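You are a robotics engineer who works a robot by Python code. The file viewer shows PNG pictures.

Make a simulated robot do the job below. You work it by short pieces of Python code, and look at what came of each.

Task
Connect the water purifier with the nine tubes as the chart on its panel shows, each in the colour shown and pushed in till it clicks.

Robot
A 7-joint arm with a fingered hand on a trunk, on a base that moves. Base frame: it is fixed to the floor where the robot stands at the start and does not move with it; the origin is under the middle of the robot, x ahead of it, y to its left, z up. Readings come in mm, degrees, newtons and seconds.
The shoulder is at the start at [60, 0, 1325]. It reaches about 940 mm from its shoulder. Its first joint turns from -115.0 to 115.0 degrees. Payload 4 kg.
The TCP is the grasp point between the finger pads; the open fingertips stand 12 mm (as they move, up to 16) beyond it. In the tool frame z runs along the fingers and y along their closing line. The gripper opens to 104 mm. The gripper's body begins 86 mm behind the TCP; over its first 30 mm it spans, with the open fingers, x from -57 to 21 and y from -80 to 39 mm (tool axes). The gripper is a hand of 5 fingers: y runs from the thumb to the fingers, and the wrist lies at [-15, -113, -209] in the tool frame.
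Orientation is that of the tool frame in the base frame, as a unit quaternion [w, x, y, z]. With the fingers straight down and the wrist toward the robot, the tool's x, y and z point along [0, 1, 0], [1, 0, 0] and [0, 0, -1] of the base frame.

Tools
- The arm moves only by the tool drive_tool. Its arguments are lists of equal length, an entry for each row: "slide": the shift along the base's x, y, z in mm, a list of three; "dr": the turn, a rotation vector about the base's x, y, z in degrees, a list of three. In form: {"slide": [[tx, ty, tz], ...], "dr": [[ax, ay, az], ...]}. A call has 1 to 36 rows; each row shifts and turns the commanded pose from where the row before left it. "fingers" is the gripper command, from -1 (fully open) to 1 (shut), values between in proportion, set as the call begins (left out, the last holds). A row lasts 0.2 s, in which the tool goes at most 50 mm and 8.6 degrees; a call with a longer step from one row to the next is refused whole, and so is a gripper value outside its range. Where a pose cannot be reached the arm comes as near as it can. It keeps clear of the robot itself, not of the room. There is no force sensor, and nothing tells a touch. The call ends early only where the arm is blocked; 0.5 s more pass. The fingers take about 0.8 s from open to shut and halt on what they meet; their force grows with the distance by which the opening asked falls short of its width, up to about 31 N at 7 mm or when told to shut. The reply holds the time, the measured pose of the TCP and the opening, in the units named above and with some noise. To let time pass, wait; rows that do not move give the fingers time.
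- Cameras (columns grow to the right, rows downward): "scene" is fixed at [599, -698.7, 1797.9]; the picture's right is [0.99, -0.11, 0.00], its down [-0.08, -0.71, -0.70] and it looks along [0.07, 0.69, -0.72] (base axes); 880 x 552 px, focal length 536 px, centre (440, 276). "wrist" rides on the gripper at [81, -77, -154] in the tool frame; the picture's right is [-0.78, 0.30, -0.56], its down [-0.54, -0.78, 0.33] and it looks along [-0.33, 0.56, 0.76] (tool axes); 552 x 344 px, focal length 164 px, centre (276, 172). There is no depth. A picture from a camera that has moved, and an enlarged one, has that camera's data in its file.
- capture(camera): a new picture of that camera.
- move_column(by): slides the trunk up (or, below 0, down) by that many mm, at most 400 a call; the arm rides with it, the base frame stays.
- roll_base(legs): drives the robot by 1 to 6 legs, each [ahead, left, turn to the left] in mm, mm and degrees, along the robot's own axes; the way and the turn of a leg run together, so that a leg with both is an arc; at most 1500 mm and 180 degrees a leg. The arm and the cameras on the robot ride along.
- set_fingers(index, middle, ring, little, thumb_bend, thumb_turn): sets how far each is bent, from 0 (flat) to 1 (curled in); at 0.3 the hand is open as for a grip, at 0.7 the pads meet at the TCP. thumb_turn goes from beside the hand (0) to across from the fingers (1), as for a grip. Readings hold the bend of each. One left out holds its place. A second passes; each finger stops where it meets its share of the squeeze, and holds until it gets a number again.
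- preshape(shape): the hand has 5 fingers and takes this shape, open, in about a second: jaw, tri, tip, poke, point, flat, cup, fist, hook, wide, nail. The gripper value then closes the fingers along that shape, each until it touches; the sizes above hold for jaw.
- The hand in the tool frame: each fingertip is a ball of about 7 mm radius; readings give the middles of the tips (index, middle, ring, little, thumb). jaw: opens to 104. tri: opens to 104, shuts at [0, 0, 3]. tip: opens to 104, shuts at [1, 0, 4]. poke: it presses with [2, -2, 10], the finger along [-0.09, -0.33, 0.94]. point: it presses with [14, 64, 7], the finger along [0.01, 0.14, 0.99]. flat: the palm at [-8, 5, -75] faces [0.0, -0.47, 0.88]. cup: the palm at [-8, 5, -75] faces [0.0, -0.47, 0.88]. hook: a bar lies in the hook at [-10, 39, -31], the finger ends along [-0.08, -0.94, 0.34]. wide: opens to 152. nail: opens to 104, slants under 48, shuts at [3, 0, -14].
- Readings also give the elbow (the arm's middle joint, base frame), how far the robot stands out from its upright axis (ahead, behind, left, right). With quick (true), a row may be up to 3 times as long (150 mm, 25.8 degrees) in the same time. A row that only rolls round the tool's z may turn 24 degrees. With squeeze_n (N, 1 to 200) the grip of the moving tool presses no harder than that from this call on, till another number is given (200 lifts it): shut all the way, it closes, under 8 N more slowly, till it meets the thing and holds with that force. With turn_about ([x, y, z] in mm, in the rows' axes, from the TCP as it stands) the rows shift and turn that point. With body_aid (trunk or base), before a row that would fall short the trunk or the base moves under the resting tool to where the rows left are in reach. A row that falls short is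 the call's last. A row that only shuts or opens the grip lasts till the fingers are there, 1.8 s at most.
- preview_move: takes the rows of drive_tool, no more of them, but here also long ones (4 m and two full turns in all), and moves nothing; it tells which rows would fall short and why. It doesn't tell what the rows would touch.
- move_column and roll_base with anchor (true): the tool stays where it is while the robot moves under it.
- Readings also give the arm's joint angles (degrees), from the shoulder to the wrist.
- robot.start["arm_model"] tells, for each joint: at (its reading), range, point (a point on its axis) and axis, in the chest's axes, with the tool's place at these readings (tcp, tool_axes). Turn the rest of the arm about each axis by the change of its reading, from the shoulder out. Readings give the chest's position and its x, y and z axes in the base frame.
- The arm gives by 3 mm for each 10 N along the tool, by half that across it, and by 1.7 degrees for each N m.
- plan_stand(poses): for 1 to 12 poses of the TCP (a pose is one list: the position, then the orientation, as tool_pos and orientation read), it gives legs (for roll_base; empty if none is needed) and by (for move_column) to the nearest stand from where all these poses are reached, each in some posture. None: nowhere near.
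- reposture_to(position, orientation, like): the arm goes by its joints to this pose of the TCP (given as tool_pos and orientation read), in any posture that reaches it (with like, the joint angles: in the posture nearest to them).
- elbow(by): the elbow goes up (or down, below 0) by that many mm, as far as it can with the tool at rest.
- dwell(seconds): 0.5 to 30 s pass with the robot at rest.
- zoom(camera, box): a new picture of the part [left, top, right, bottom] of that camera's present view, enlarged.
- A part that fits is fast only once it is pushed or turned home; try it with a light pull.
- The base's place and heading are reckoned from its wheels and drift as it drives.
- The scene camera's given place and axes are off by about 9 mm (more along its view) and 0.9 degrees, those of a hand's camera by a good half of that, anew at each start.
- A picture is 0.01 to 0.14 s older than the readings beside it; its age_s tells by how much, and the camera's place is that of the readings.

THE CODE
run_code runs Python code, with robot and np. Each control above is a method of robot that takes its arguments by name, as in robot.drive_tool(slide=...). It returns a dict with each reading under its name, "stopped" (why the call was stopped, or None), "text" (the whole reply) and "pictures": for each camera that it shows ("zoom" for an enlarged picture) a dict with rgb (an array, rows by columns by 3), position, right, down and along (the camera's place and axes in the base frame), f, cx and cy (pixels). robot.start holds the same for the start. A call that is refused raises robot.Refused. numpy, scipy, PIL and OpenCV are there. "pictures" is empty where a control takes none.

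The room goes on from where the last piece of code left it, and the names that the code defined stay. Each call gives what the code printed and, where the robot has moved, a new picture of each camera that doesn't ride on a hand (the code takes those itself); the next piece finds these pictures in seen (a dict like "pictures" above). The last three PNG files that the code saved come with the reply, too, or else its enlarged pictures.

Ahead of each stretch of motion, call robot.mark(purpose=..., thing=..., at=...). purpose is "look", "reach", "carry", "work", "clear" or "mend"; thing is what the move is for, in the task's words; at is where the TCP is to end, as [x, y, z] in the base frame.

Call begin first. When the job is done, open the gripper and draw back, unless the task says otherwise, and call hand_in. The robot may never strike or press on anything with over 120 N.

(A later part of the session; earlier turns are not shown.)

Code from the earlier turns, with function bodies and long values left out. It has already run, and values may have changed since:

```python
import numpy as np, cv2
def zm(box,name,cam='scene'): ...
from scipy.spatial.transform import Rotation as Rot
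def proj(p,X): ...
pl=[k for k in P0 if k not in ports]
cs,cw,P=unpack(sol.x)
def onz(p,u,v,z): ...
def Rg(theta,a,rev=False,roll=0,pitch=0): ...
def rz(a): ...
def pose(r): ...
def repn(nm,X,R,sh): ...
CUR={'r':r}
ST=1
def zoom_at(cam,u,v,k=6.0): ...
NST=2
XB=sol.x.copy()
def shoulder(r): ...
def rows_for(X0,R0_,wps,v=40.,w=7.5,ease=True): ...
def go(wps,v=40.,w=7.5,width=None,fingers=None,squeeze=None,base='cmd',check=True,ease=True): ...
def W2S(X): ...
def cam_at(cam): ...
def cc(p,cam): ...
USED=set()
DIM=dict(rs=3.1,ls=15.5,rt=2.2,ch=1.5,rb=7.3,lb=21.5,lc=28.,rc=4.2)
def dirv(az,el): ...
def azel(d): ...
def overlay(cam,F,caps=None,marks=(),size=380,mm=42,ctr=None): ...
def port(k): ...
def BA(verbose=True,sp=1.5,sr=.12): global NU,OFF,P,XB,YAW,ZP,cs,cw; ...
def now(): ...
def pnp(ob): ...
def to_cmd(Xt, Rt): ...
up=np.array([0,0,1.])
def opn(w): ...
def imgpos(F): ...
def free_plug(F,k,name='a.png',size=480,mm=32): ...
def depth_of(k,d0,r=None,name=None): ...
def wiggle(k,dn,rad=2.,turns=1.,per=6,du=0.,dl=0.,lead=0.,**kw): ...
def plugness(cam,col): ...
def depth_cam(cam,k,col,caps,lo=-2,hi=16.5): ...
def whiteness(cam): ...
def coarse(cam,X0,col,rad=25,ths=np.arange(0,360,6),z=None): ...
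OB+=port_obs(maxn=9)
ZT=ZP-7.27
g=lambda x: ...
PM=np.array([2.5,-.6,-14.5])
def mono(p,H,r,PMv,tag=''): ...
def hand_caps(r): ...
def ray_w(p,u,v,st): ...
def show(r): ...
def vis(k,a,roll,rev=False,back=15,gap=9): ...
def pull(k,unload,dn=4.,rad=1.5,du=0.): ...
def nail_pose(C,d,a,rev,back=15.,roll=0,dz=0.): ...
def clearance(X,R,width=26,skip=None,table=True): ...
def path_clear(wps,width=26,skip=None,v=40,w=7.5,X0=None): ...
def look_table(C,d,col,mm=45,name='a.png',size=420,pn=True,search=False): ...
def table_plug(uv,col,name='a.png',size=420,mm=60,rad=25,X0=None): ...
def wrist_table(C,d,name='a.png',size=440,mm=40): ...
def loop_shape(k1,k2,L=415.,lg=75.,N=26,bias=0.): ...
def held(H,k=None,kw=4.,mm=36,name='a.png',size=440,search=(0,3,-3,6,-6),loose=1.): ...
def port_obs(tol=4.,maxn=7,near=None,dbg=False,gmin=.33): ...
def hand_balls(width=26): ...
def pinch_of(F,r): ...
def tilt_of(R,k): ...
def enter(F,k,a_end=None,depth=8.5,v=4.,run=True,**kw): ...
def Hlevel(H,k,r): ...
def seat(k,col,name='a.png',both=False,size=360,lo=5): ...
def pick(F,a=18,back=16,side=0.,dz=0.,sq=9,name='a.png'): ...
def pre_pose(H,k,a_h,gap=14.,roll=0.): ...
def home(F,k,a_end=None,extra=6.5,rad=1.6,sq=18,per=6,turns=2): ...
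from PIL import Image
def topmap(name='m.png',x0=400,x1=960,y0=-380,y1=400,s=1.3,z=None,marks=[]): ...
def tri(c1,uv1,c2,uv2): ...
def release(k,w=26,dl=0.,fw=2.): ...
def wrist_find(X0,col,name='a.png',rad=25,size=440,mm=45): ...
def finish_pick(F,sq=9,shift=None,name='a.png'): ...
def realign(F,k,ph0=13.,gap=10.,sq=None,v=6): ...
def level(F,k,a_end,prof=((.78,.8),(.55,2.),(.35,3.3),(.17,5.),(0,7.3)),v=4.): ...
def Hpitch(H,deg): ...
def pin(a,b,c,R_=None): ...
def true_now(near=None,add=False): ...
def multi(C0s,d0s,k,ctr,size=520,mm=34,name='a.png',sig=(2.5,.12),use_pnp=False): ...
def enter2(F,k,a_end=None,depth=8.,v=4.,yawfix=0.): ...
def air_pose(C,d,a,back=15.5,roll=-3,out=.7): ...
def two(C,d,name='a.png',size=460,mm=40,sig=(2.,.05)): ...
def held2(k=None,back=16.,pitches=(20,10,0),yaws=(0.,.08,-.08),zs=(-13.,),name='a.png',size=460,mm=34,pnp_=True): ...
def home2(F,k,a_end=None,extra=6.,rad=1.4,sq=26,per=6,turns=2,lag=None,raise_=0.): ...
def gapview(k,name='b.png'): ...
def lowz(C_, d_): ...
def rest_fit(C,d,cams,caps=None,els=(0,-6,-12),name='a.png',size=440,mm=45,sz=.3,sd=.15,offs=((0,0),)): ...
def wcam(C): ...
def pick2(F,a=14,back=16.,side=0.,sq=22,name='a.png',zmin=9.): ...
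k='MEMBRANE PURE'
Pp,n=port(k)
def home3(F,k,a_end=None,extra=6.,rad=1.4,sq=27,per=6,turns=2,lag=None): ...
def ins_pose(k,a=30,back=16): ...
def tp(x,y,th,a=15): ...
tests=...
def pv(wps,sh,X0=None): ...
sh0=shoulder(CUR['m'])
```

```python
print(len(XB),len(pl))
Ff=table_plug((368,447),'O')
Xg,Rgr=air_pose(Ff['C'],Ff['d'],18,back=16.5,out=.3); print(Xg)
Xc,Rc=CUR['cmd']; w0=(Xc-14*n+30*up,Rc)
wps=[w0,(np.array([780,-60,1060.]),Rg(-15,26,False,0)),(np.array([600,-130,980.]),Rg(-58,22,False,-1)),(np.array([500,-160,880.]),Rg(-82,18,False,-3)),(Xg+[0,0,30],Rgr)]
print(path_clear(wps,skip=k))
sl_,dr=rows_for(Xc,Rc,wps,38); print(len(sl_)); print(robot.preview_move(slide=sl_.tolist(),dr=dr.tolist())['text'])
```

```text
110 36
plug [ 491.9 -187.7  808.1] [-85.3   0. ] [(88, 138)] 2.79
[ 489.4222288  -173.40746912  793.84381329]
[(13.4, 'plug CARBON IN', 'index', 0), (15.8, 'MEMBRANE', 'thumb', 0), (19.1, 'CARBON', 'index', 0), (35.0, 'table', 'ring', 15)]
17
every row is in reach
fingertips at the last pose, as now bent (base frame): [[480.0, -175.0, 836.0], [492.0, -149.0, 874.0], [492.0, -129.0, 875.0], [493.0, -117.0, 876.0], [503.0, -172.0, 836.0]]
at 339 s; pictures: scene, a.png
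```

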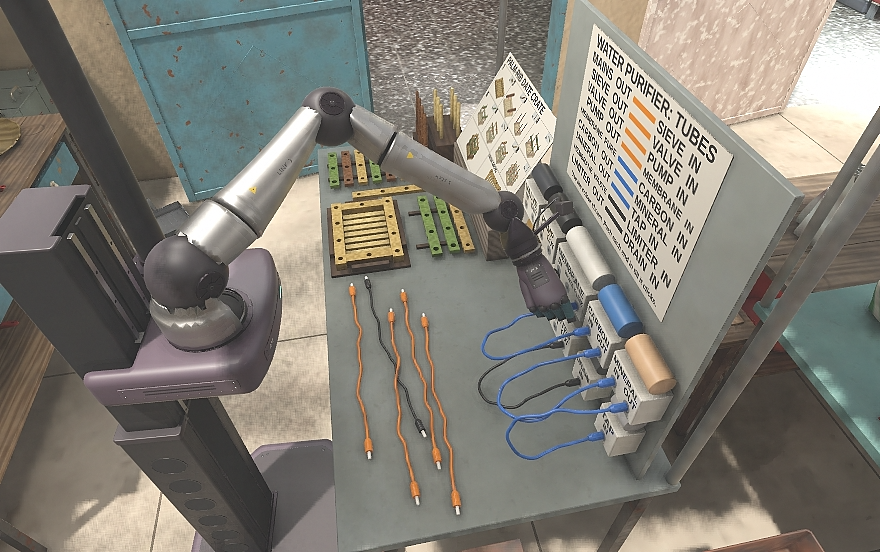

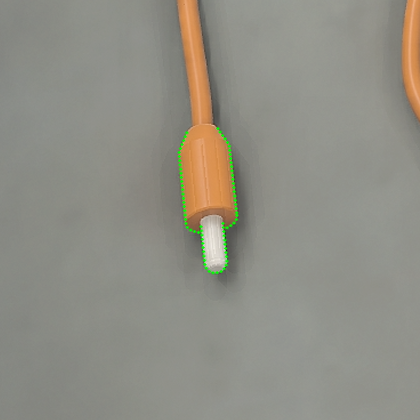

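```python
w0=release(k,23,dl=1.,fw=2.)
robot.mark(purpose='reach',thing='orange tube (first end, for SIEVE IN)',at=Xg.round().tolist())
wps[0]=w0
go(wps,v=38,width=26)
F2=wrist_table(Ff['C'],Ff['d']); seat(k,'B',name='b.png')
```

```text
t 340.3 pos [898.3 -40.3 999.6] w 25.6 q [-50, 73, -58, 79, 15, 34, 114]  
   err [-1.7 -0.7 -2.7] [-0.27 -0.07  0.23] 1 rows
t 344.3 pos [ 490.8 -173.8  821.8] w 26.6 q [-43, 86, -44, 109, 47, 56, 148]  
   err [ 1.4 -0.4 -2. ] [-0.14  0.42  0.39] 17 rows
plug (hand camera) [ 492.7 -186.8  808.3] [-85.2  -0.1] [(66, 118)]
MEMBRANE PURE depth scene 14.66 (0.78) wrist nan (0.00)

Python died in this piece (out of memory, or a crash in a library). The names are as they were before it; the robot is as its last call left it.
at 344 s; pictures: scene, a.png
```

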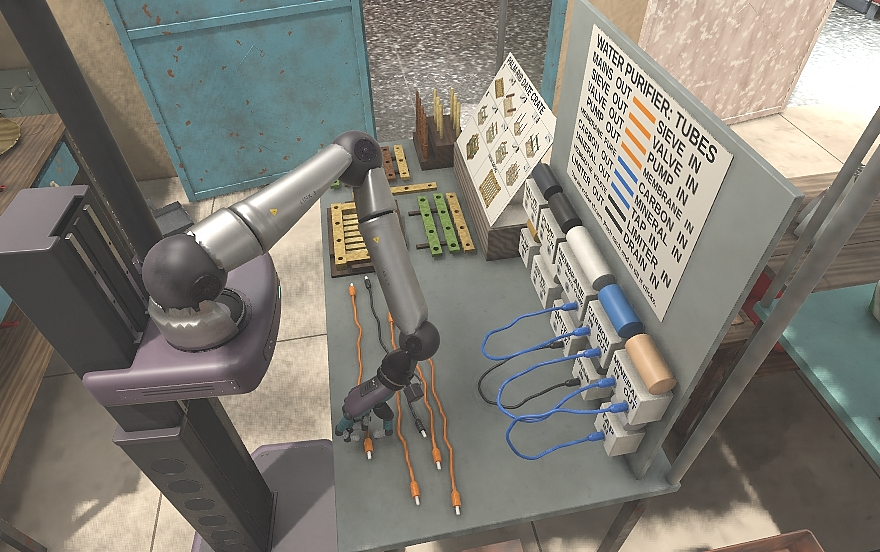

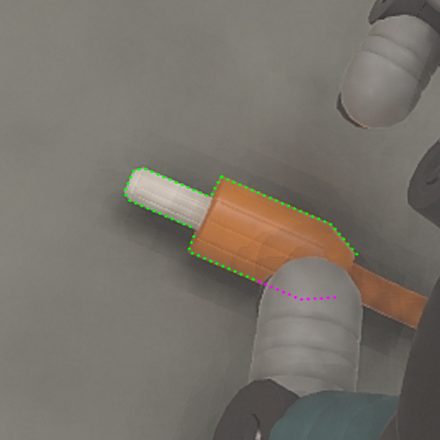

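```python
CUR['cmd']=(Xg+[0,0,30],Rgr); CUR['m']=robot.dwell(seconds=.5); show(CUR['m'])
def seat1(k,col,name=None,size=300):
    Pp,n=port(k); sc_=cam_at('scene'); c=cc(zoom_at('scene',*proj(sc_,Pp-8*n)),'scene'); caps=hand_caps(now()); x=depth_cam(c,k,col,caps,5,hi=(15.3 if col=='K' else 17)); print(k,'depth %.2f (%.2f)'%x)
    im=overlay(c,dict(C=Pp+((15 if np.isnan(x[0]) else x[0])-15)*n,d=n,D=dict(DIM,ls=1.5,ch=.1)),caps,size=size,mm=26,ctr=Pp-8*n)
    if name: Image.fromarray(im).save(name)
    return x,im
F2=wrist_table(Ff['C'],Ff['d'],name=None)
F3,H=pick2(F2,18,16.5)
```

```text
t 344.8 pos [ 490.8 -174.   821.8] w 26.6 q [-43, 86, -44, 109, 47, 56, 148]  
plug (hand camera) [ 492.5 -186.8  808.2] [-84.9   0. ] [(62, 118)]
t 346.0 pos [ 488.1 -174.6  793.9] w 26.6 q [-42, 89, -42, 106, 49, 54, 149]  
   err [ 0.1 -0.6 -2.8] [-0.04  0.28  0.33] 4 rows
t 347.5 pos [ 488.1 -174.7  793.7] w 10.2 q [-42, 89, -42, 106, 49, 54, 149]  
   tips [3.4, 11.2, -13.7] [3.2, -14.5, -15.9]
t 348.4 pos [ 488.1 -174.7  793.8] w 8.0 q [-42, 89, -42, 106, 49, 54, 149]  
   tips [4.7, 10.3, -14.3] [1.9, -13.0, -15.9]
azel [-80.5   2.8] [(35, 91), (60, 102)] in hand [17.2 -1.8 -8.8] [ 0.964 -0.076  0.254] pitch 14.8 axis pt [  2.1  -0.6 -12.8] back 15.8
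at 348 s; pictures: scene, a.png
```

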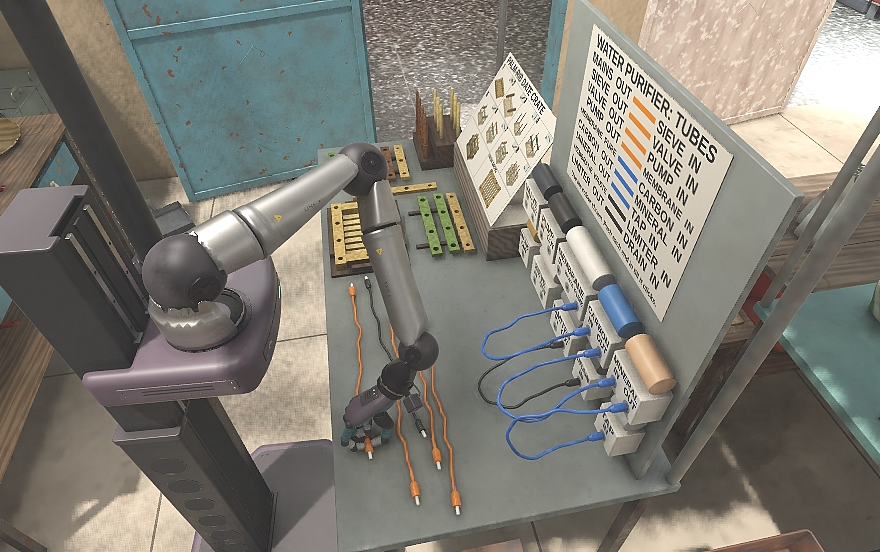

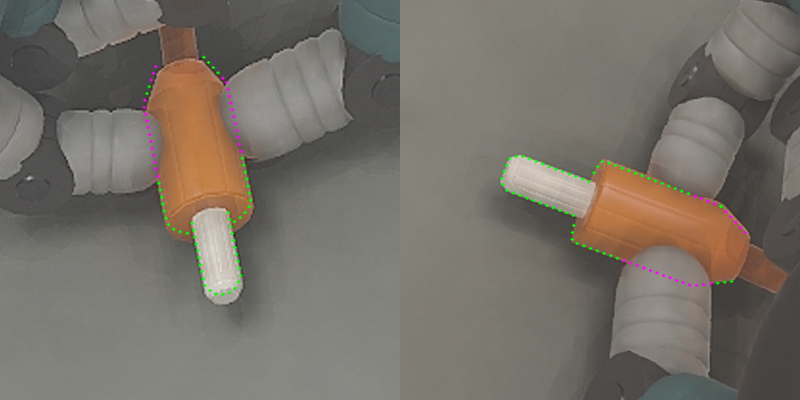

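```python
k='SIEVE IN'; Pp,n=port(k); l=np.cross(up,n); Xp,Rp=pre_pose(H,k,25.5)
robot.mark(purpose='carry',thing='orange tube to SIEVE IN',at=Xp.round().tolist())
Xc,Rc=CUR['cmd']
wps=[(Xc+[0,0,18],Rc),(np.array([500,-160,1000.]),Rg(-78,30,False,-1)),(np.array([535,-135,1190.]),Rg(-62,40,False,0)),(np.array([650,-105,1155.]),Rg(-22,38,False,0))]
print(Xp,path_clear(wps,14))
go(wps,v=36)
topmap()
```

```text
[857.90294685 167.11945142 856.94786655] [(17.9, 'table', 'ring', 0), (242.7, 'plug MEMBRANE PURE', 'wrist', 0), (244.6, 'plug CARBON IN', 'wrist', 0), (265.5, 'MEMBRANE can', 'thumb', 17)]
t 353.0 pos [ 651.8 -105.1 1152.1] w 7.6 q [-89, 53, -85, 122, 3, 43, 134]  
   err [ 1.8 -0.1 -2.9] [-0.36  0.28  0.16] 19 rows
at 353 s; pictures: scene, m.png
```

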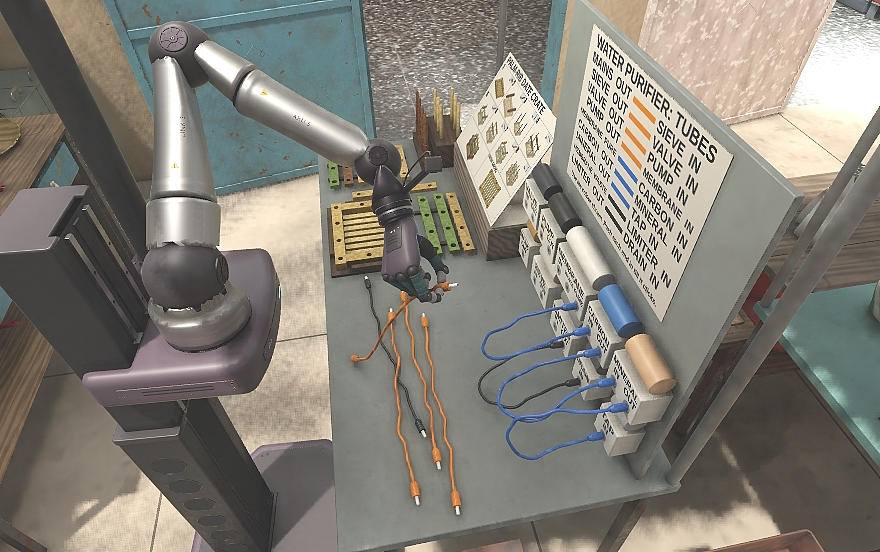

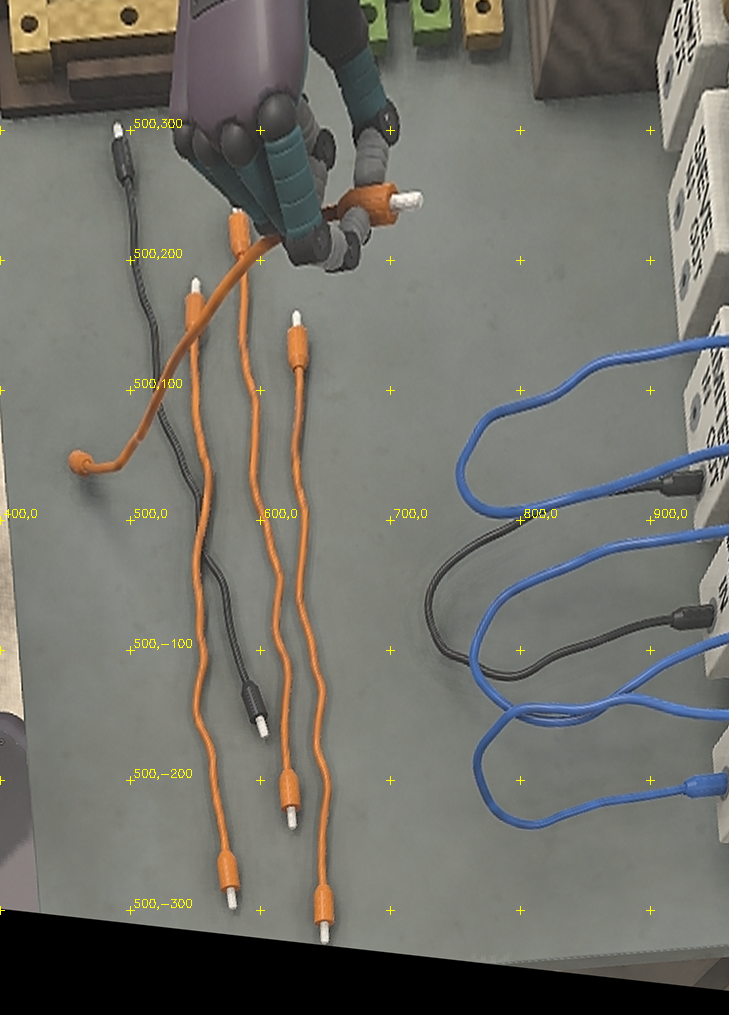

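```python
m0=CUR['m']; print(m0['robot x, y, heading'])
r=robot.roll_base(legs=[[-40,185,0]]); CUR['m']=r; show(r); print(r['robot x, y, heading'],r['stopped'])
a0=np.array(m0['robot x, y, heading']); a1=np.array(r['robot x, y, heading']); Rz=rz(np.radians(a1[2]-a0[2])); Xc,Rc=CUR['cmd']
CUR['cmd']=(np.r_[a1[:2],0]+Rz@(Xc-np.r_[a0[:2],0]),Rz@Rc); print(np.array(r['tool_pos'])-CUR['cmd'][0])
XB0=XB.copy(); NST=3; ST=2; OFF=np.vstack([OFF,np.zeros(3)])
p=robot.capture(camera='wrist')['pictures']['wrist']; Image.fromarray(p['rgb']).resize((1104,688)).save('b.png')
```

```text
[204.3, -92.9, -0.1]
t 355.1 pos [ 613.1   81.4 1152.3] w 7.5 q [-89, 53, -85, 122, 2, 43, 134]  
[166.7, 101.1, -0.7] None
[ 0.8511466  -2.93338927 -2.7       ]
at 356 s; pictures: scene, b.png
```

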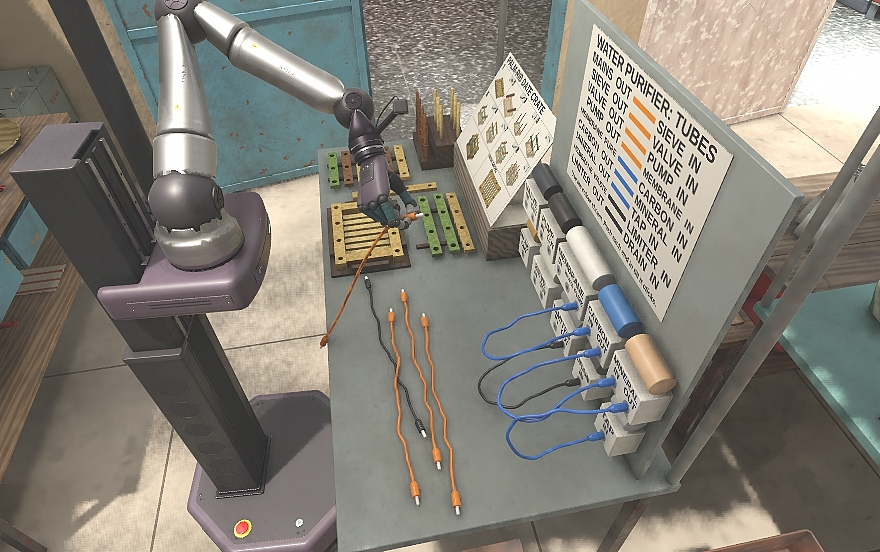

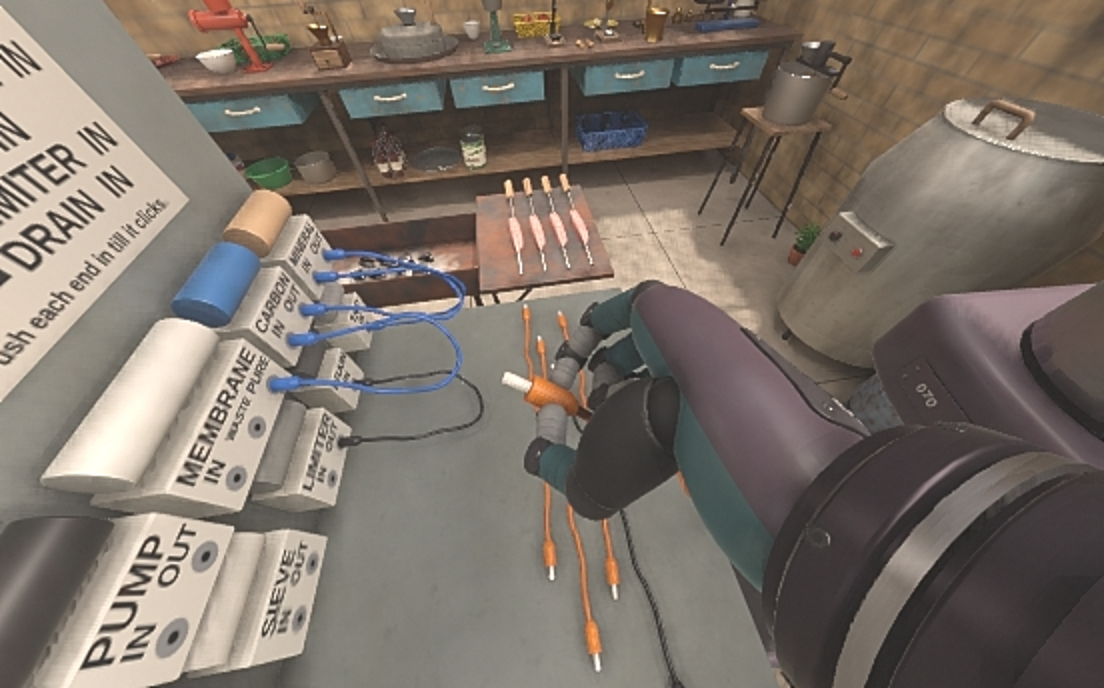

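```python
ob=port_obs(tol=8,maxn=8,dbg=False); print([o['k'] for o in ob]); OB.extend(ob); s=BA(verbose=False); print(OFF.round(2),cs.round(2),cw.round(2),XB[12:17].round(2),np.abs(XB[:110]-XB0).max())
F4,H4=held2(None,back=16,pitches=(15,5),yaws=(0,-.08),size=420)
zm([290,300,390,363],'b.png');
```

```text
['PUMP IN', 'PUMP OUT', 'MEMBRANE IN', 'MEMBRANE WASTE', 'SIEVE IN', 'SIEVE OUT', 'LIMITER IN']
[[ 1.83 -2.13 -0.2 ]
 [ 0.    0.    0.  ]
 [ 1.32 -1.79  0.2 ]] [-10.04   2.69   3.1    0.53  -0.49   0.54] [ 2.8  -1.5  -0.79 -0.25 -0.07 -0.15] [ 912.11    4.55 1015.14  875.01  807.97] 0.24604318220735877
pnp 7 [ 0.09 -0.07  0.23 -0.01 -0.02  0.01] res px 0.4
azel [-19.6  25.7] [(63, 105), (57, 107)] in hand [ 18.3  -1.2 -10. ] [ 0.977 -0.031  0.212] pitch 12.2 axis pt [  2.3  -0.7 -13.4] back 16.4
at 356 s; pictures: a.png, b.png
```

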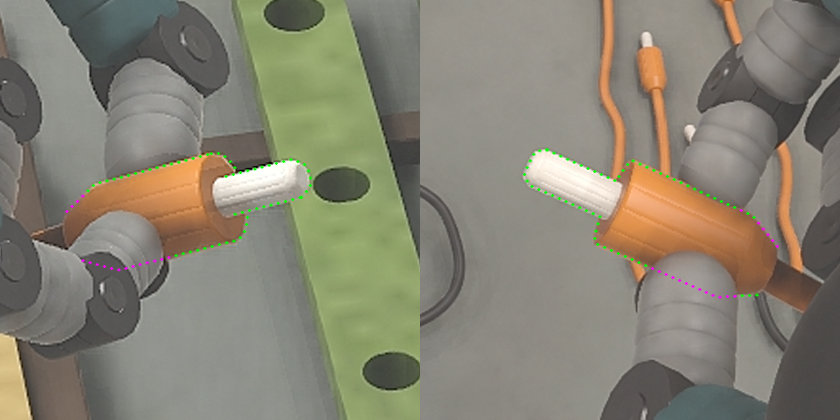

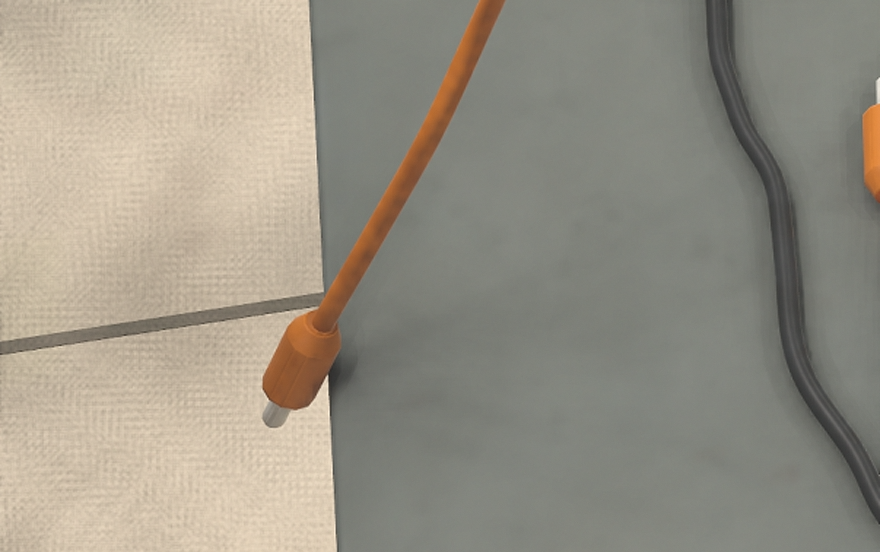

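```python
H=H4; Pp,n=port(k); l=np.cross(up,n); Xp,Rp=pre_pose(H,k,25.5)
wps=[(np.array([715,110,1148.]),Rg(-3,35,False,0)),(np.array([810,155,1000.]),Rg(4,30,False,0)),(Xp-12*n+6*up,Rp),(Xp,Rp)]
print(Xp,path_clear(wps,14))
go(wps,v=32)
F5,H5=held2(k,back=16.4,pitches=(12,20),yaws=(0,-.08),size=500)
```

```text
[857.05850034 168.0005977  854.66680565] [(18.4, 'VALVE', 'camera', 12), (35.9, 'SIEVE', 'thumb', 12), (40.9, 'MAINS', 'thumb', 12), (44.4, 'VALVE can', 'camera', 12)]
t 359.4 pos [856.8 165.4 851.8] w 7.5 q [-45, 88, -49, 68, 10, 32, 126]  
   err [-0.3 -2.6 -2.9] [-0.14  0.05  0.87] 16 rows
pnp 3 [-0.47  0.19 -0.04  0.01 -0.   -0.01] res px 0.2
azel [ 5.6 12.8] [(59, 82), (69, 108)] in hand [ 19.2  -1.6 -10.3] [ 0.976 -0.037  0.216] pitch 12.5 axis pt [  2.4  -1.  -14. ] back 17.3
  rel. to port: tip [-13.87  -0.03  -3.57] shoulder [-28.49  -0.36  -6.9 ]
at 359 s; pictures: scene, a.png
```

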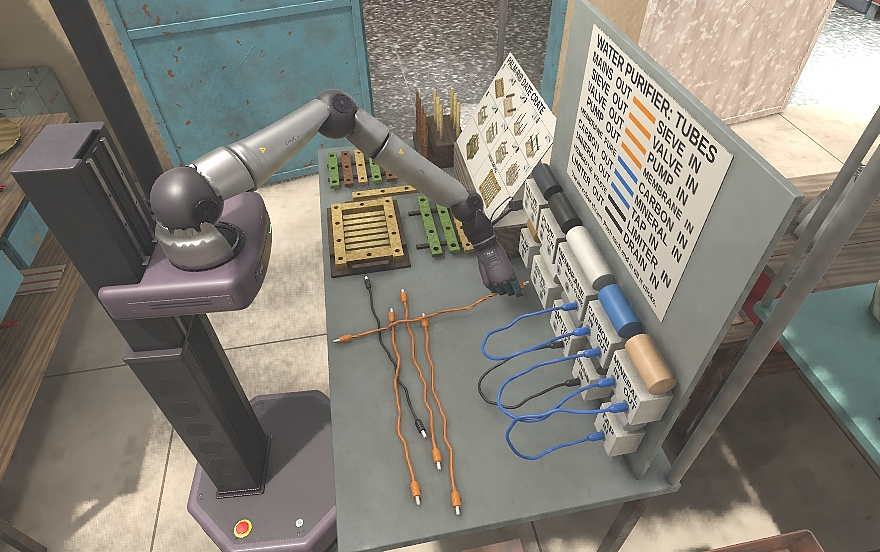

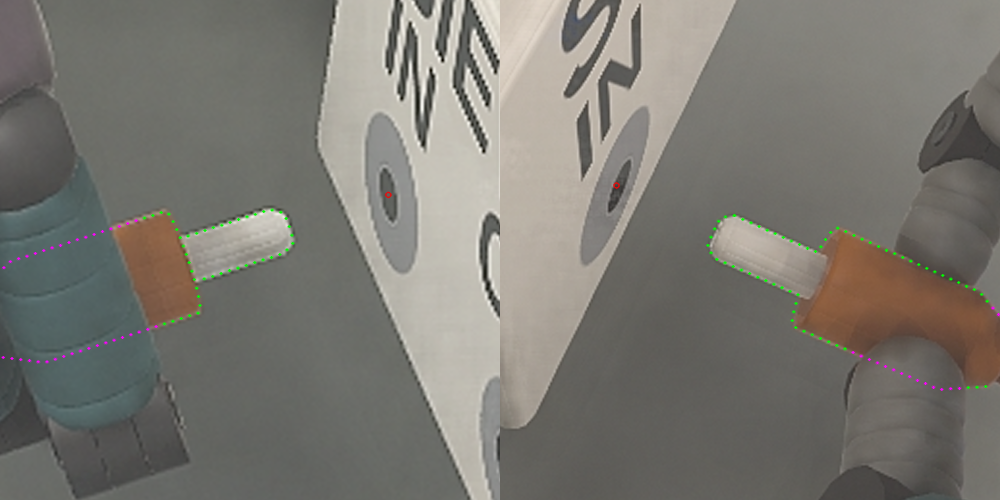

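```python
def enter3(F,k,a_end=None,depth=8.,v=4.,pre=0.,run=True):
    Pp,n=port(k); l=np.cross(up,n); X,R=pose(CUR['t']); Q=pinch_of(F,CUR['t']); T0=F['C']+15*F['d']; L=np.linalg.norm(T0-Q); az,ph=azel(F['d']); az-=azel(n)[0]; ph+=pre; q=R.T@(Q-X); wps=[]; cl=[]
    R=Rot.from_rotvec(-l*np.radians(pre)).as_matrix()@R; dt=0 if a_end is None else a_end-tilt_of(R,k); gap=(T0-Pp)@n
    for s_,tin in ((1,max(gap+2,-5)),(1,-1.),(1,3.5),(.6,5.),(.25,6.5),(0,depth)):
        d=dirv(azel(n)[0]+az*s_,ph*s_); T=Pp+n*tin+(d/(d@n)-n)*np.clip(tin,0,3)*.85; Qt=T-L*d
        Rt=Rot.from_rotvec(-l*np.radians(dt*(1-s_))).as_matrix()@R; wps.append(to_cmd(Qt-Rt@q,Rt)); last=(Qt-Rt@q,Rt); cl.append(clearance(*last,14,skip=k)[0])
    print('least clear',min(cl),'end',cl[-1],'home',clearance(last[0]+n*(14.4-depth+3),last[1],14,skip=k)[:2])
    return go(wps,v=v,w=3,check=False) if run else wps
robot.mark(purpose='work',thing='push orange tube into SIEVE IN',at=(Xp+29*n).round().tolist())
r=enter3(F5,k,a_end=31,pre=1.)
F6,H6=held(Hlevel(H5,k,r),k,search=(0,3,-3),loose=1.5,size=460,mm=30)
```

```text
least clear (5.2, 'VALVE', 'camera') end (15.8, 'SIEVE', 'index') home [(6.4, 'SIEVE', 'index'), (6.4, 'VALVE', 'camera')]
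t 361.5 pos [876.4 167.  860.3] w 7.3 q [-46, 90, -52, 66, 11, 30, 130]  
   err [-2.9 -3.4 -5.5] [-0.36  0.65  0.75] 9 rows
pnp 2 [-2.05  0.31 -1.67 -0.03  0.02  0.02] res px 0.3
plug azel [6.3 4.7] q [(29, 82), (79, 119)] sd [0.15 0.08 0.14 0.55 1.1 ] | in hand [17.  -1.7 -7.4] [ 0.898 -0.05   0.438]
  rel. to port (in, left, up): tip [ 4.98 -0.12  0.29] shoulder [-9.96 -0.63 -0.93]
at 362 s; pictures: scene, a.png
```

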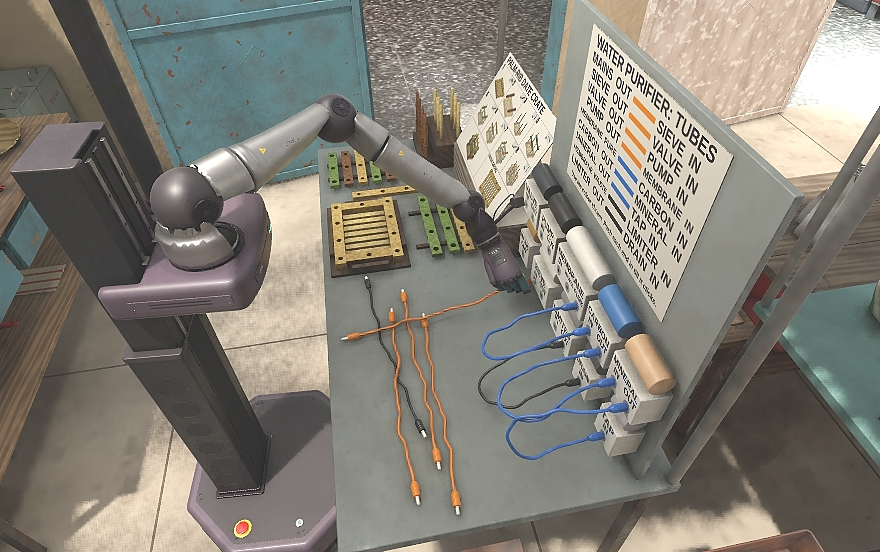

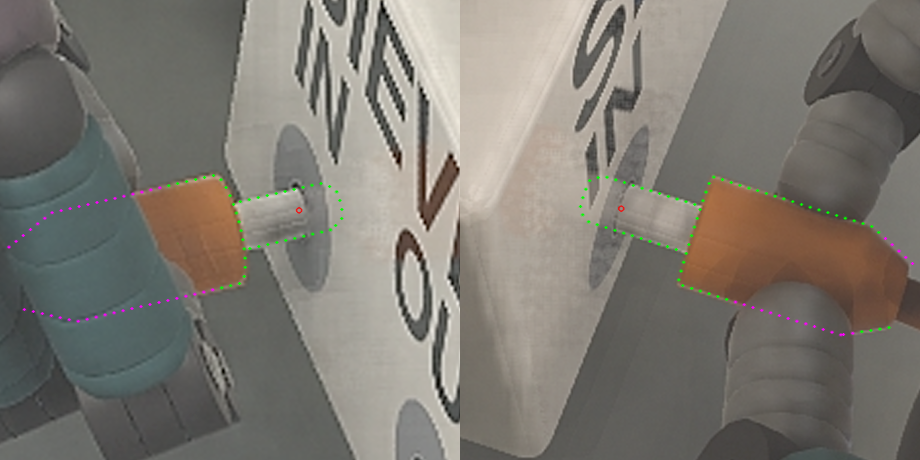

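```python
F6b=dict(F6); F6b['d']=dirv(azel(F6['d'])[0],azel(F6['d'])[1]-2); F6b['C']=F6['C']+10*F6['d']-10*F6b['d']
r=home3(F6b,k,a_end=32,lag=2.6); res=seat(k,'O',name=None); gapview(k)
```

```text
clear at home [(5.0, 'SIEVE', 'index'), (7.8, 'VALVE', 'camera'), (18.2, 'MAINS', 'thumb')]
t 365.2 w 6.8 lag n,l,u [-3.9 -4.9 -4.1] None
SIEVE IN depth scene 14.78 (0.52) wrist 16.16 (0.77)
at 365 s; pictures: scene, b.png
```

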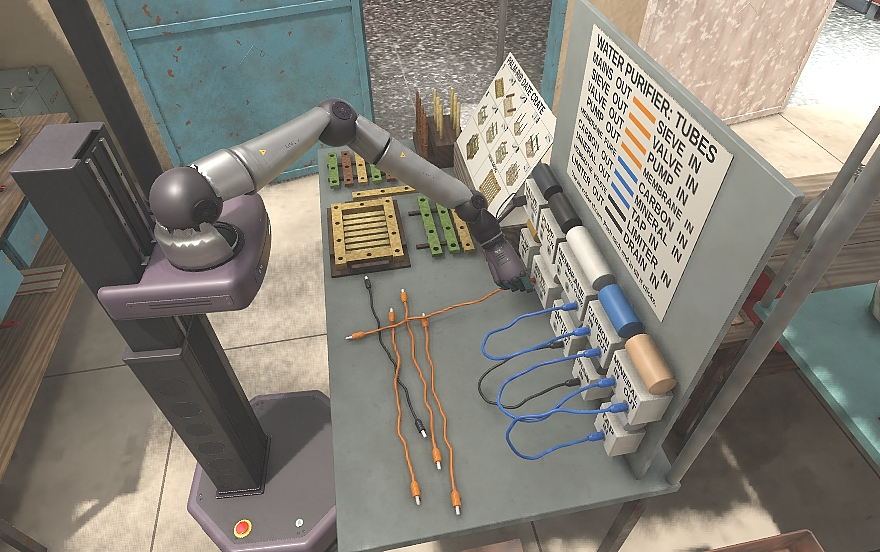

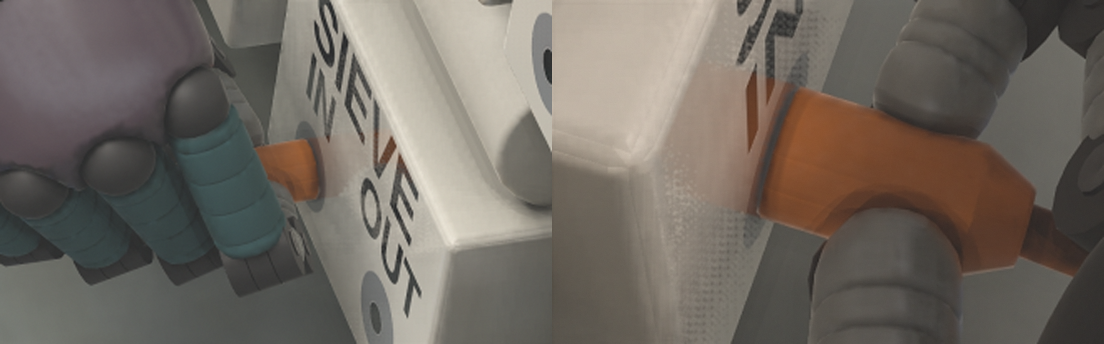

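```python
r=pull(k,5.5,5.5,rad=1.,du=.3); res=seat(k,'O',name=None); gapview(k)
Ff=table_plug((356,336),'O',name=None); Ff=rest_fit(Ff['C'],Ff['d'],Ff['cams'],mm=70)
```

```text
t 366.9 w 5.9 lag n,l,u [ 4.3 -2.2 -5.6] None
SIEVE IN depth scene 14.22 (0.61) wrist 15.22 (0.79)
plug [456.5 105.2 808. ] [-168.6    0.1] [(58, 145)] 2.78
plug [456.7 105.  808.1] [-172.1   -4.5] [(90, 156)]
at 367 s; pictures: scene, b.png, a.png
```

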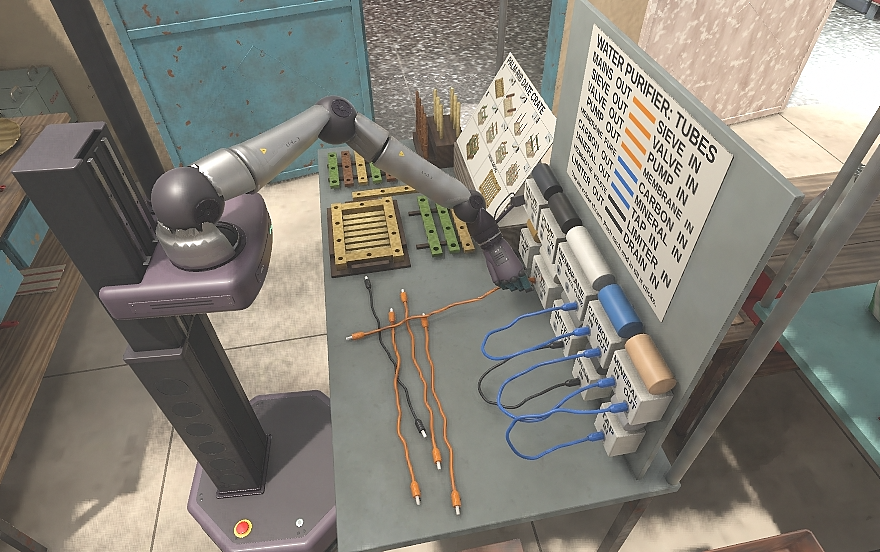

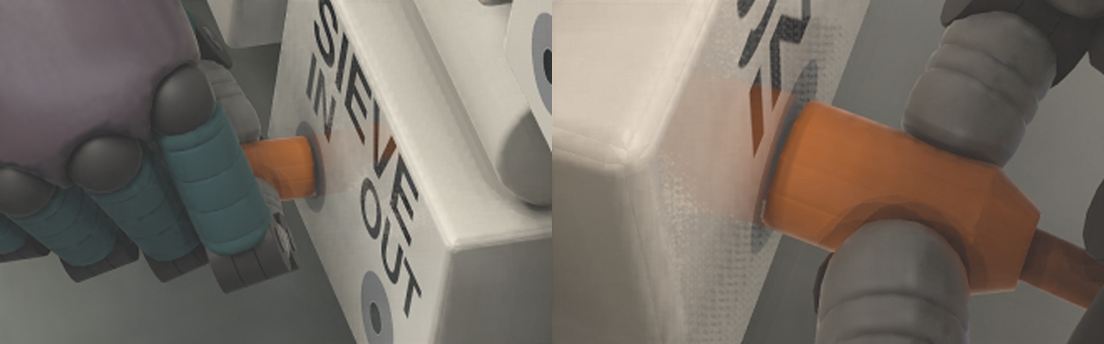

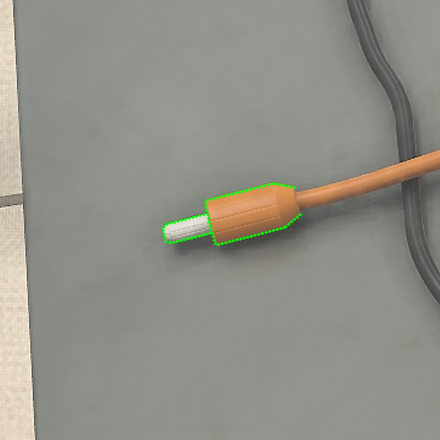

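```python
USED.add(k)
Xg,Rgr=air_pose(Ff['C'],Ff['d'],13,back=16.5,out=.3); print(Xg)
Xc,Rc=CUR['cmd']; w0=(Xc-12*n+30*up,Rc)
wps=[w0,(np.array([780,160,945.]),Rg(45,25,False,0)),(np.array([620,140,930.]),Rg(115,18,False,-1)),(np.array([490,112,870.]),Rg(174,14,False,-3)),(Xg+[0,0,30],Rgr)]
print(path_clear(wps,skip=k))
sl_,dr=rows_for(Xc,Rc,wps,38,8.2); print(len(sl_)); t_=robot.preview_move(slide=sl_.tolist(),dr=dr.tolist())['text']; print(t_)
if t_.startswith('every'):
    wps[0]=release(k,26,fw=3.5)
    robot.mark(purpose='reach',thing='orange tube (second end, for MAINS OUT)',at=Xg.round().tolist())
    go(wps,v=38,w=8.2)
    cams,caps=wcam(Ff['C']-5*Ff['d'])
    F2=rest_fit(Ff['C'],Ff['d'],cams,caps,els=(azel(Ff['d'])[1],),sz=.6,sd=.04,offs=((0,0),(-3,0),(3,0),(0,3),(0,-3))); x=seat1(k,'O',name='b.png')
```

```text
[472.06567178 108.48157674 795.00899348]
[(17.1, 'SIEVE', 'thumb', 0), (20.5, 'VALVE', 'camera', 0), (20.9, 'MAINS', 'thumb', 0), (39.1, 'table', 'ring', 27)]
26
every row is in reach
fingertips at the last pose, as now bent (base frame): [[471.0, 114.0, 835.0], [493.0, 103.0, 877.0], [512.0, 103.0, 879.0], [525.0, 104.0, 881.0], [472.0, 91.0, 837.0]]
t 367.8 pos [885.4 169.5 860.6] w 28.6 q [-46, 90, -53, 65, 11, 29, 131]  
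   err [ 0.4 -2.3 -5.9] [-0.45 -0.03  0.84] 1 rows
t 373.6 pos [470.9 106.3 822.6] w 26.3 q [-26, 85, -46, 110, -92, -86, 3]  
   err [-1.2 -2.2 -2.4] [-0.02  0.02  0.98] 26 rows
plug [457.1 105.6 808.2] [-171.5   -4.8] [(79, 118)]
SIEVE IN depth 14.49 (0.81)
at 374 s; pictures: scene, a.png, b.png
```

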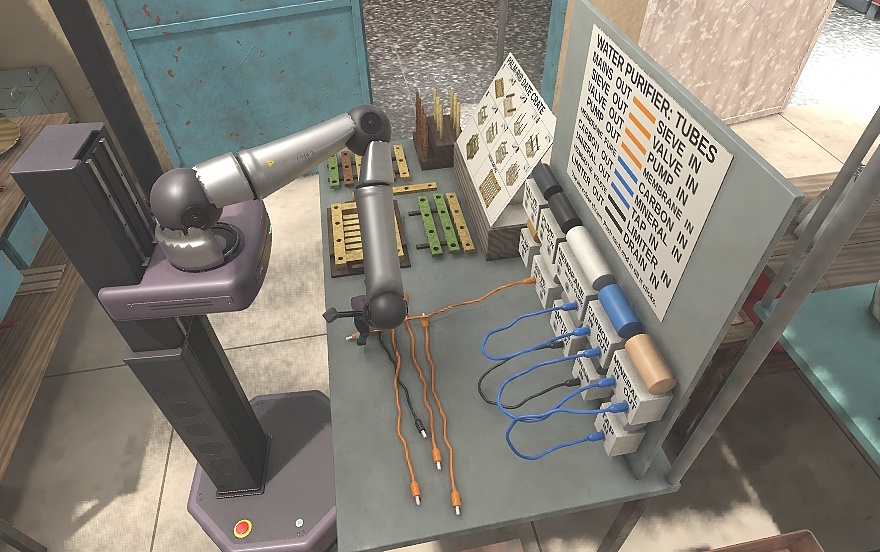

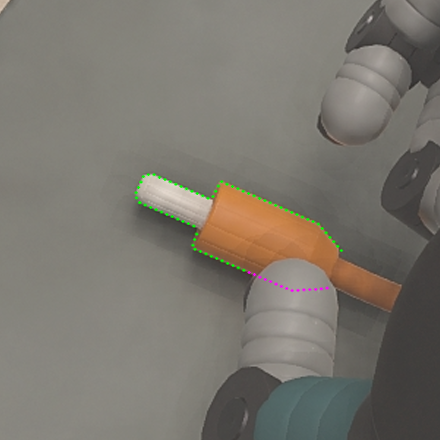

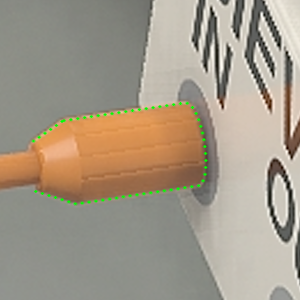

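```python
F3,H=pick2(F2,13,16.5)
k='MAINS OUT'; Pp,n=port(k); l=np.cross(up,n)
for roll in (0,6,12,16):
    Xp,Rp=pre_pose(H,k,26.5,roll=roll); Rh=Rg(azel(n)[0],32,False,roll); Xh=Pp-13*n-Rh@PM
    print(roll,clearance(Xp+17.5*n,Rp,14),clearance(Xh,Rh,14))
zm([440,130,600,290],'b.png');
```

```text
t 374.9 pos [475.2 106.4 794.7] w 26.3 q [-24, 88, -43, 107, -90, -85, 4]  
   err [ 1.2 -4.  -3.7] [-0.09 -0.18  0.85] 4 rows
t 376.6 pos [475.1 106.3 794.6] w 9.7 q [-24, 88, -43, 107, -90, -85, 4]  
   tips [3.1, 10.6, -13.5] [3.2, -14.7, -14.6]
t 377.4 pos [475.1 106.3 794.6] w 8.0 q [-24, 88, -43, 107, -90, -85, 4]  
   tips [2.9, 10.2, -13.6] [2.2, -13.0, -15.7]
azel [-167.8   -6.8] [(54, 101), (57, 113)] in hand [18.5 -1.2 -7.3] [ 0.94  -0.072  0.334] pitch 19.6 axis pt [  2.1   0.1 -13.1] back 17.5
0 [(2.5, 'board', 'camera'), (10.2, 'stand', 'thumb'), (17.5, 'MAINS', 'thumb')] [(4.2, 'MAINS', 'index'), (9.0, 'board', 'camera'), (11.9, 'stand', 'thumb')]
6 [(8.6, 'board', 'camera'), (11.2, 'VALVE', 'camera'), (14.1, 'stand', 'thumb')] [(4.2, 'MAINS', 'index'), (13.7, 'board', 'camera'), (15.3, 'stand', 'thumb')]
12 [(3.6, 'VALVE', 'camera'), (18.4, 'MAINS', 'thumb'), (18.5, 'stand', 'thumb')] [(4.2, 'MAINS', 'index'), (8.6, 'VALVE', 'camera'), (19.1, 'stand', 'thumb')]
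16 [(3.9, 'VALVE', 'camera'), (17.9, 'VALVE can', 'camera'), (18.6, 'MAINS', 'thumb')] [(4.2, 'MAINS', 'index'), (8.5, 'VALVE', 'camera'), (20.7, 'VALVE can', 'camera')]
at 377 s; pictures: scene, a.png, b.png
```

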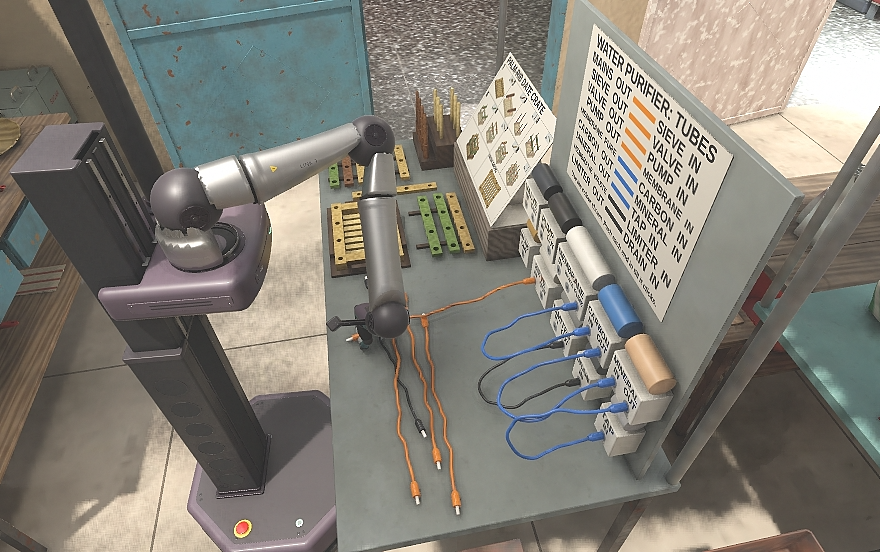

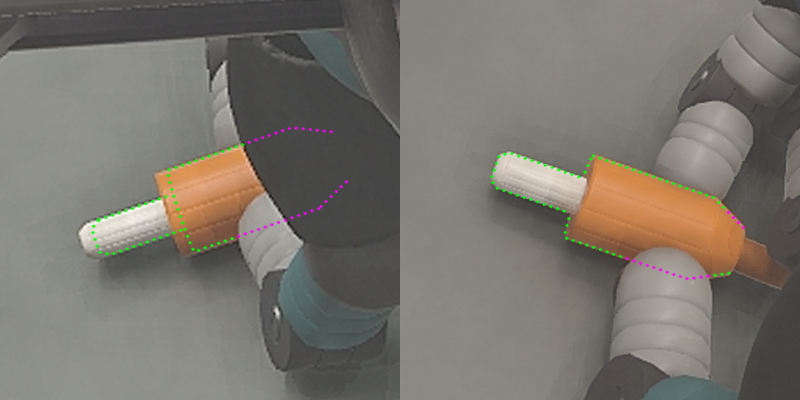

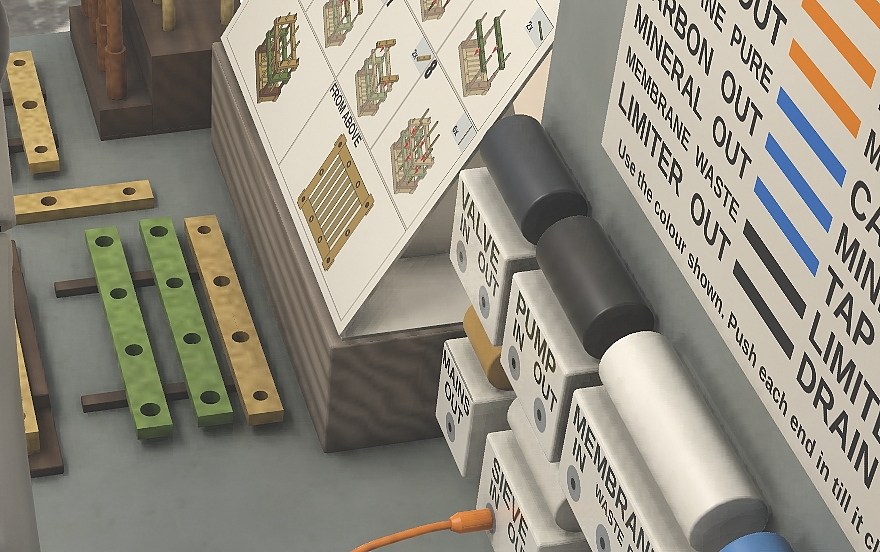

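```python
sc_=cam_at('scene'); bz=[440,130,600,290]
# the enlarged picture is 880x552: widened about the box's centre
def zpx(u,v,box): 
    cx,cy=(box[0]+box[2])/2,(box[1]+box[3])/2; s=max((box[2]-box[0])/880,(box[3]-box[1])/552); return cx+(u-440)*s,cy+(v-276)*s
A_=onz(sc_,*zpx(327,452,bz),ZT); O_=W2S(np.array([XB[12],0,0])); B_=np.array([n,l,up]); print(A_,B_@(A_-O_),B_@(Pp-O_))
for z in (895,905,915): print(B_@(onz(sc_,*zpx(331,341,bz),z)-O_), B_@(onz(sc_,*zpx(342,334,bz),z)-O_))
for roll,a in ((8,29),(10,29.5)):
    Xp,Rp=pre_pose(H,k,a,roll=roll); Rh=Rg(azel(n)[0],33,False,roll); Xh=Pp-14*n-Rh@PM
    print(roll,azel(Rp@H[1]),clearance(Xp+17.5*n,Rp,14),clearance(Xh,Rh,14))
```

```text
[814.53525496 328.5256066  800.80983061] [-71.11044059 334.17466901 800.80983061] [  0.         266.54168619 875.00893013]
[-67.42684256 355.47495616 895.        ] [-57.30902385 361.71212689 895.        ]
[-70.87515075 344.06937488 905.        ] [-60.86990174 350.23715155 905.        ]
[-74.32345895 332.66379359 915.        ] [-64.43077962 338.76217622 915.        ]
8 (np.float64(4.3501773689188425), np.float64(9.449520615605014)) [(14.2, 'VALVE', 'camera'), (15.5, 'stand', 'thumb'), (18.1, 'board', 'camera')] [(5.2, 'MAINS', 'index'), (16.0, 'VALVE', 'camera'), (16.4, 'stand', 'thumb')]
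10 (np.float64(4.3501773689188425), np.float64(9.94952061560501)) [(13.8, 'VALVE', 'camera'), (16.9, 'stand', 'thumb'), (18.6, 'MAINS', 'thumb')] [(5.2, 'MAINS', 'index'), (13.6, 'VALVE', 'camera'), (17.7, 'stand', 'thumb')]
at 377 s; pictures: none, as the robot has not moved
```

```python
Xp,Rp=pre_pose(H,k,29,roll=9)
robot.mark(purpose='carry',thing='orange tube to MAINS OUT',at=Xp.round().tolist())
Xc,Rc=CUR['cmd']
wps=[(Xc+[1,0,18],Rc),(np.array([520,175,875.]),Rg(150,17,False,-2)),(np.array([635,255,905.]),Rg(88,22,False,2)),(np.array([765,268,885.]),Rg(28,28,False,8)),(Xp-12*n,Rp),(Xp,Rp)]
print(Xp,path_clear(wps,14,v=32,w=8))
go(wps,v=32,w=8)
F5,H5=held2(k,back=17.5,pitches=(20,10),yaws=(0,-.08),size=500)
```

```text
[849.03182317 265.26197405 857.32502688] [(16.2, 'stand', 'thumb', 25), (19.2, 'board', 'thumb', 25), (21.2, 'table', 'ring', 0), (29.8, 'VALVE', 'camera', 25)]
t 383.2 pos [848.3 262.9 852.2] w 7.4 q [-54, 90, -56, 65, 32, 37, 122]  
   err [-0.7 -2.4 -5.1] [-0.35 -0.11  0.86] 26 rows
pnp 3 [-2.68  0.04 -0.21  0.01  0.01 -0.03] res px 0.2
azel [ 3.3 14.5] [(71, 99), (95, 112)] in hand [ 20.1  -1.6 -10.4] [ 0.968 -0.051  0.247] pitch 14.3 axis pt [  2.6  -0.7 -14.8] back 18.1
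  rel. to port: tip [-14.85  -1.02  -0.25] shoulder [-29.36  -0.75  -4.  ]
at 383 s; pictures: scene, a.png
```

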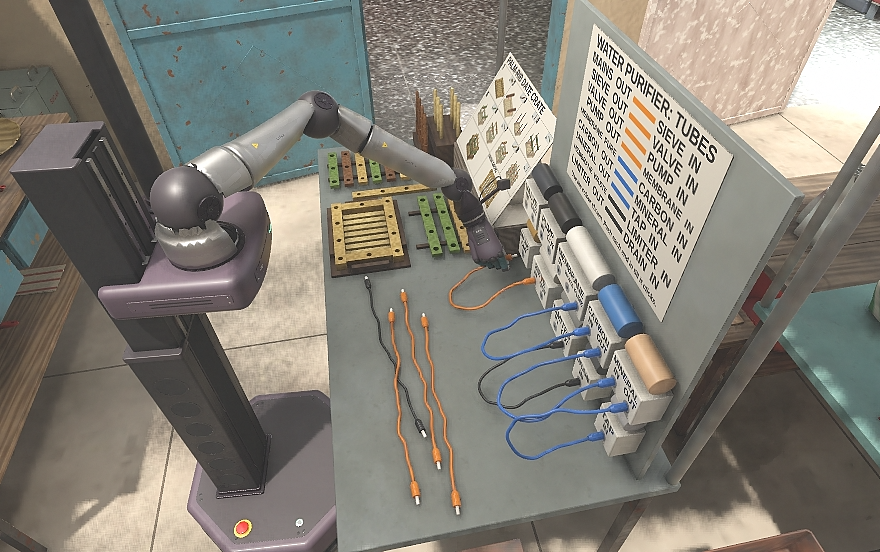

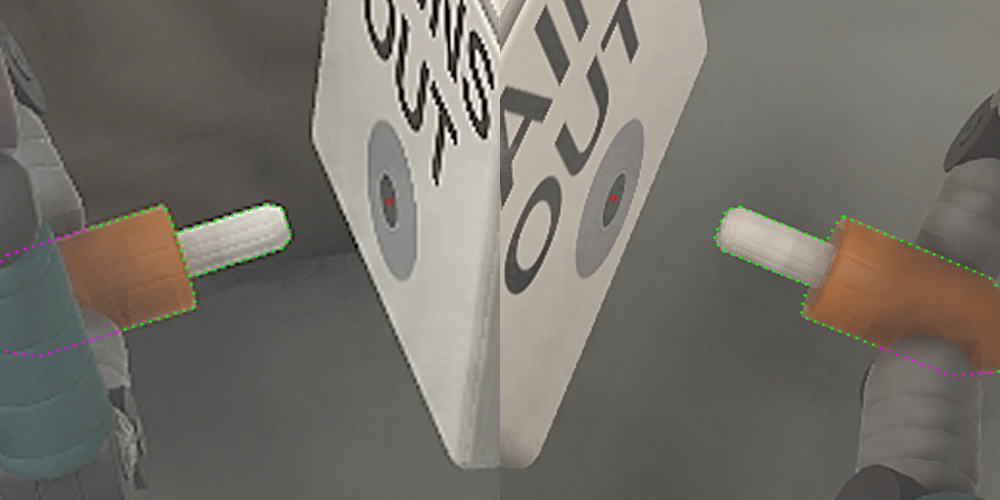

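```python
robot.mark(purpose='work',thing='push orange tube into MAINS OUT',at=(Xp+29*n).round().tolist())
r=enter3(F5,k,a_end=31.5,pre=0.)
F6,H6=held(Hlevel(H5,k,r),k,search=(0,3,-3),loose=1.5,size=460,mm=30)
```

```text
least clear (14.1, 'VALVE', 'camera') end (15.6, 'MAINS', 'thumb') home [(6.2, 'MAINS', 'thumb'), (10.0, 'VALVE', 'camera')]
t 385.4 pos [870.1 263.8 860.5] w 7.3 q [-53, 92, -57, 62, 31, 37, 124]  
   err [-1.3 -3.6 -5.6] [-0.54  0.31  0.67] 9 rows
pnp 2 [-0.95  0.35 -1.21 -0.02 -0.   -0.01] res px 0.3
plug azel [5.2 2.8] q [(53, 93), (95, 123)] sd [0.12 0.06 0.11 0.35 0.78] | in hand [18.1 -1.8 -6.9] [ 0.879 -0.049  0.475]
  rel. to port (in, left, up): tip [5.03 0.08 0.16] shoulder [-9.95 -0.14 -0.57]
at 385 s; pictures: scene, a.png
```

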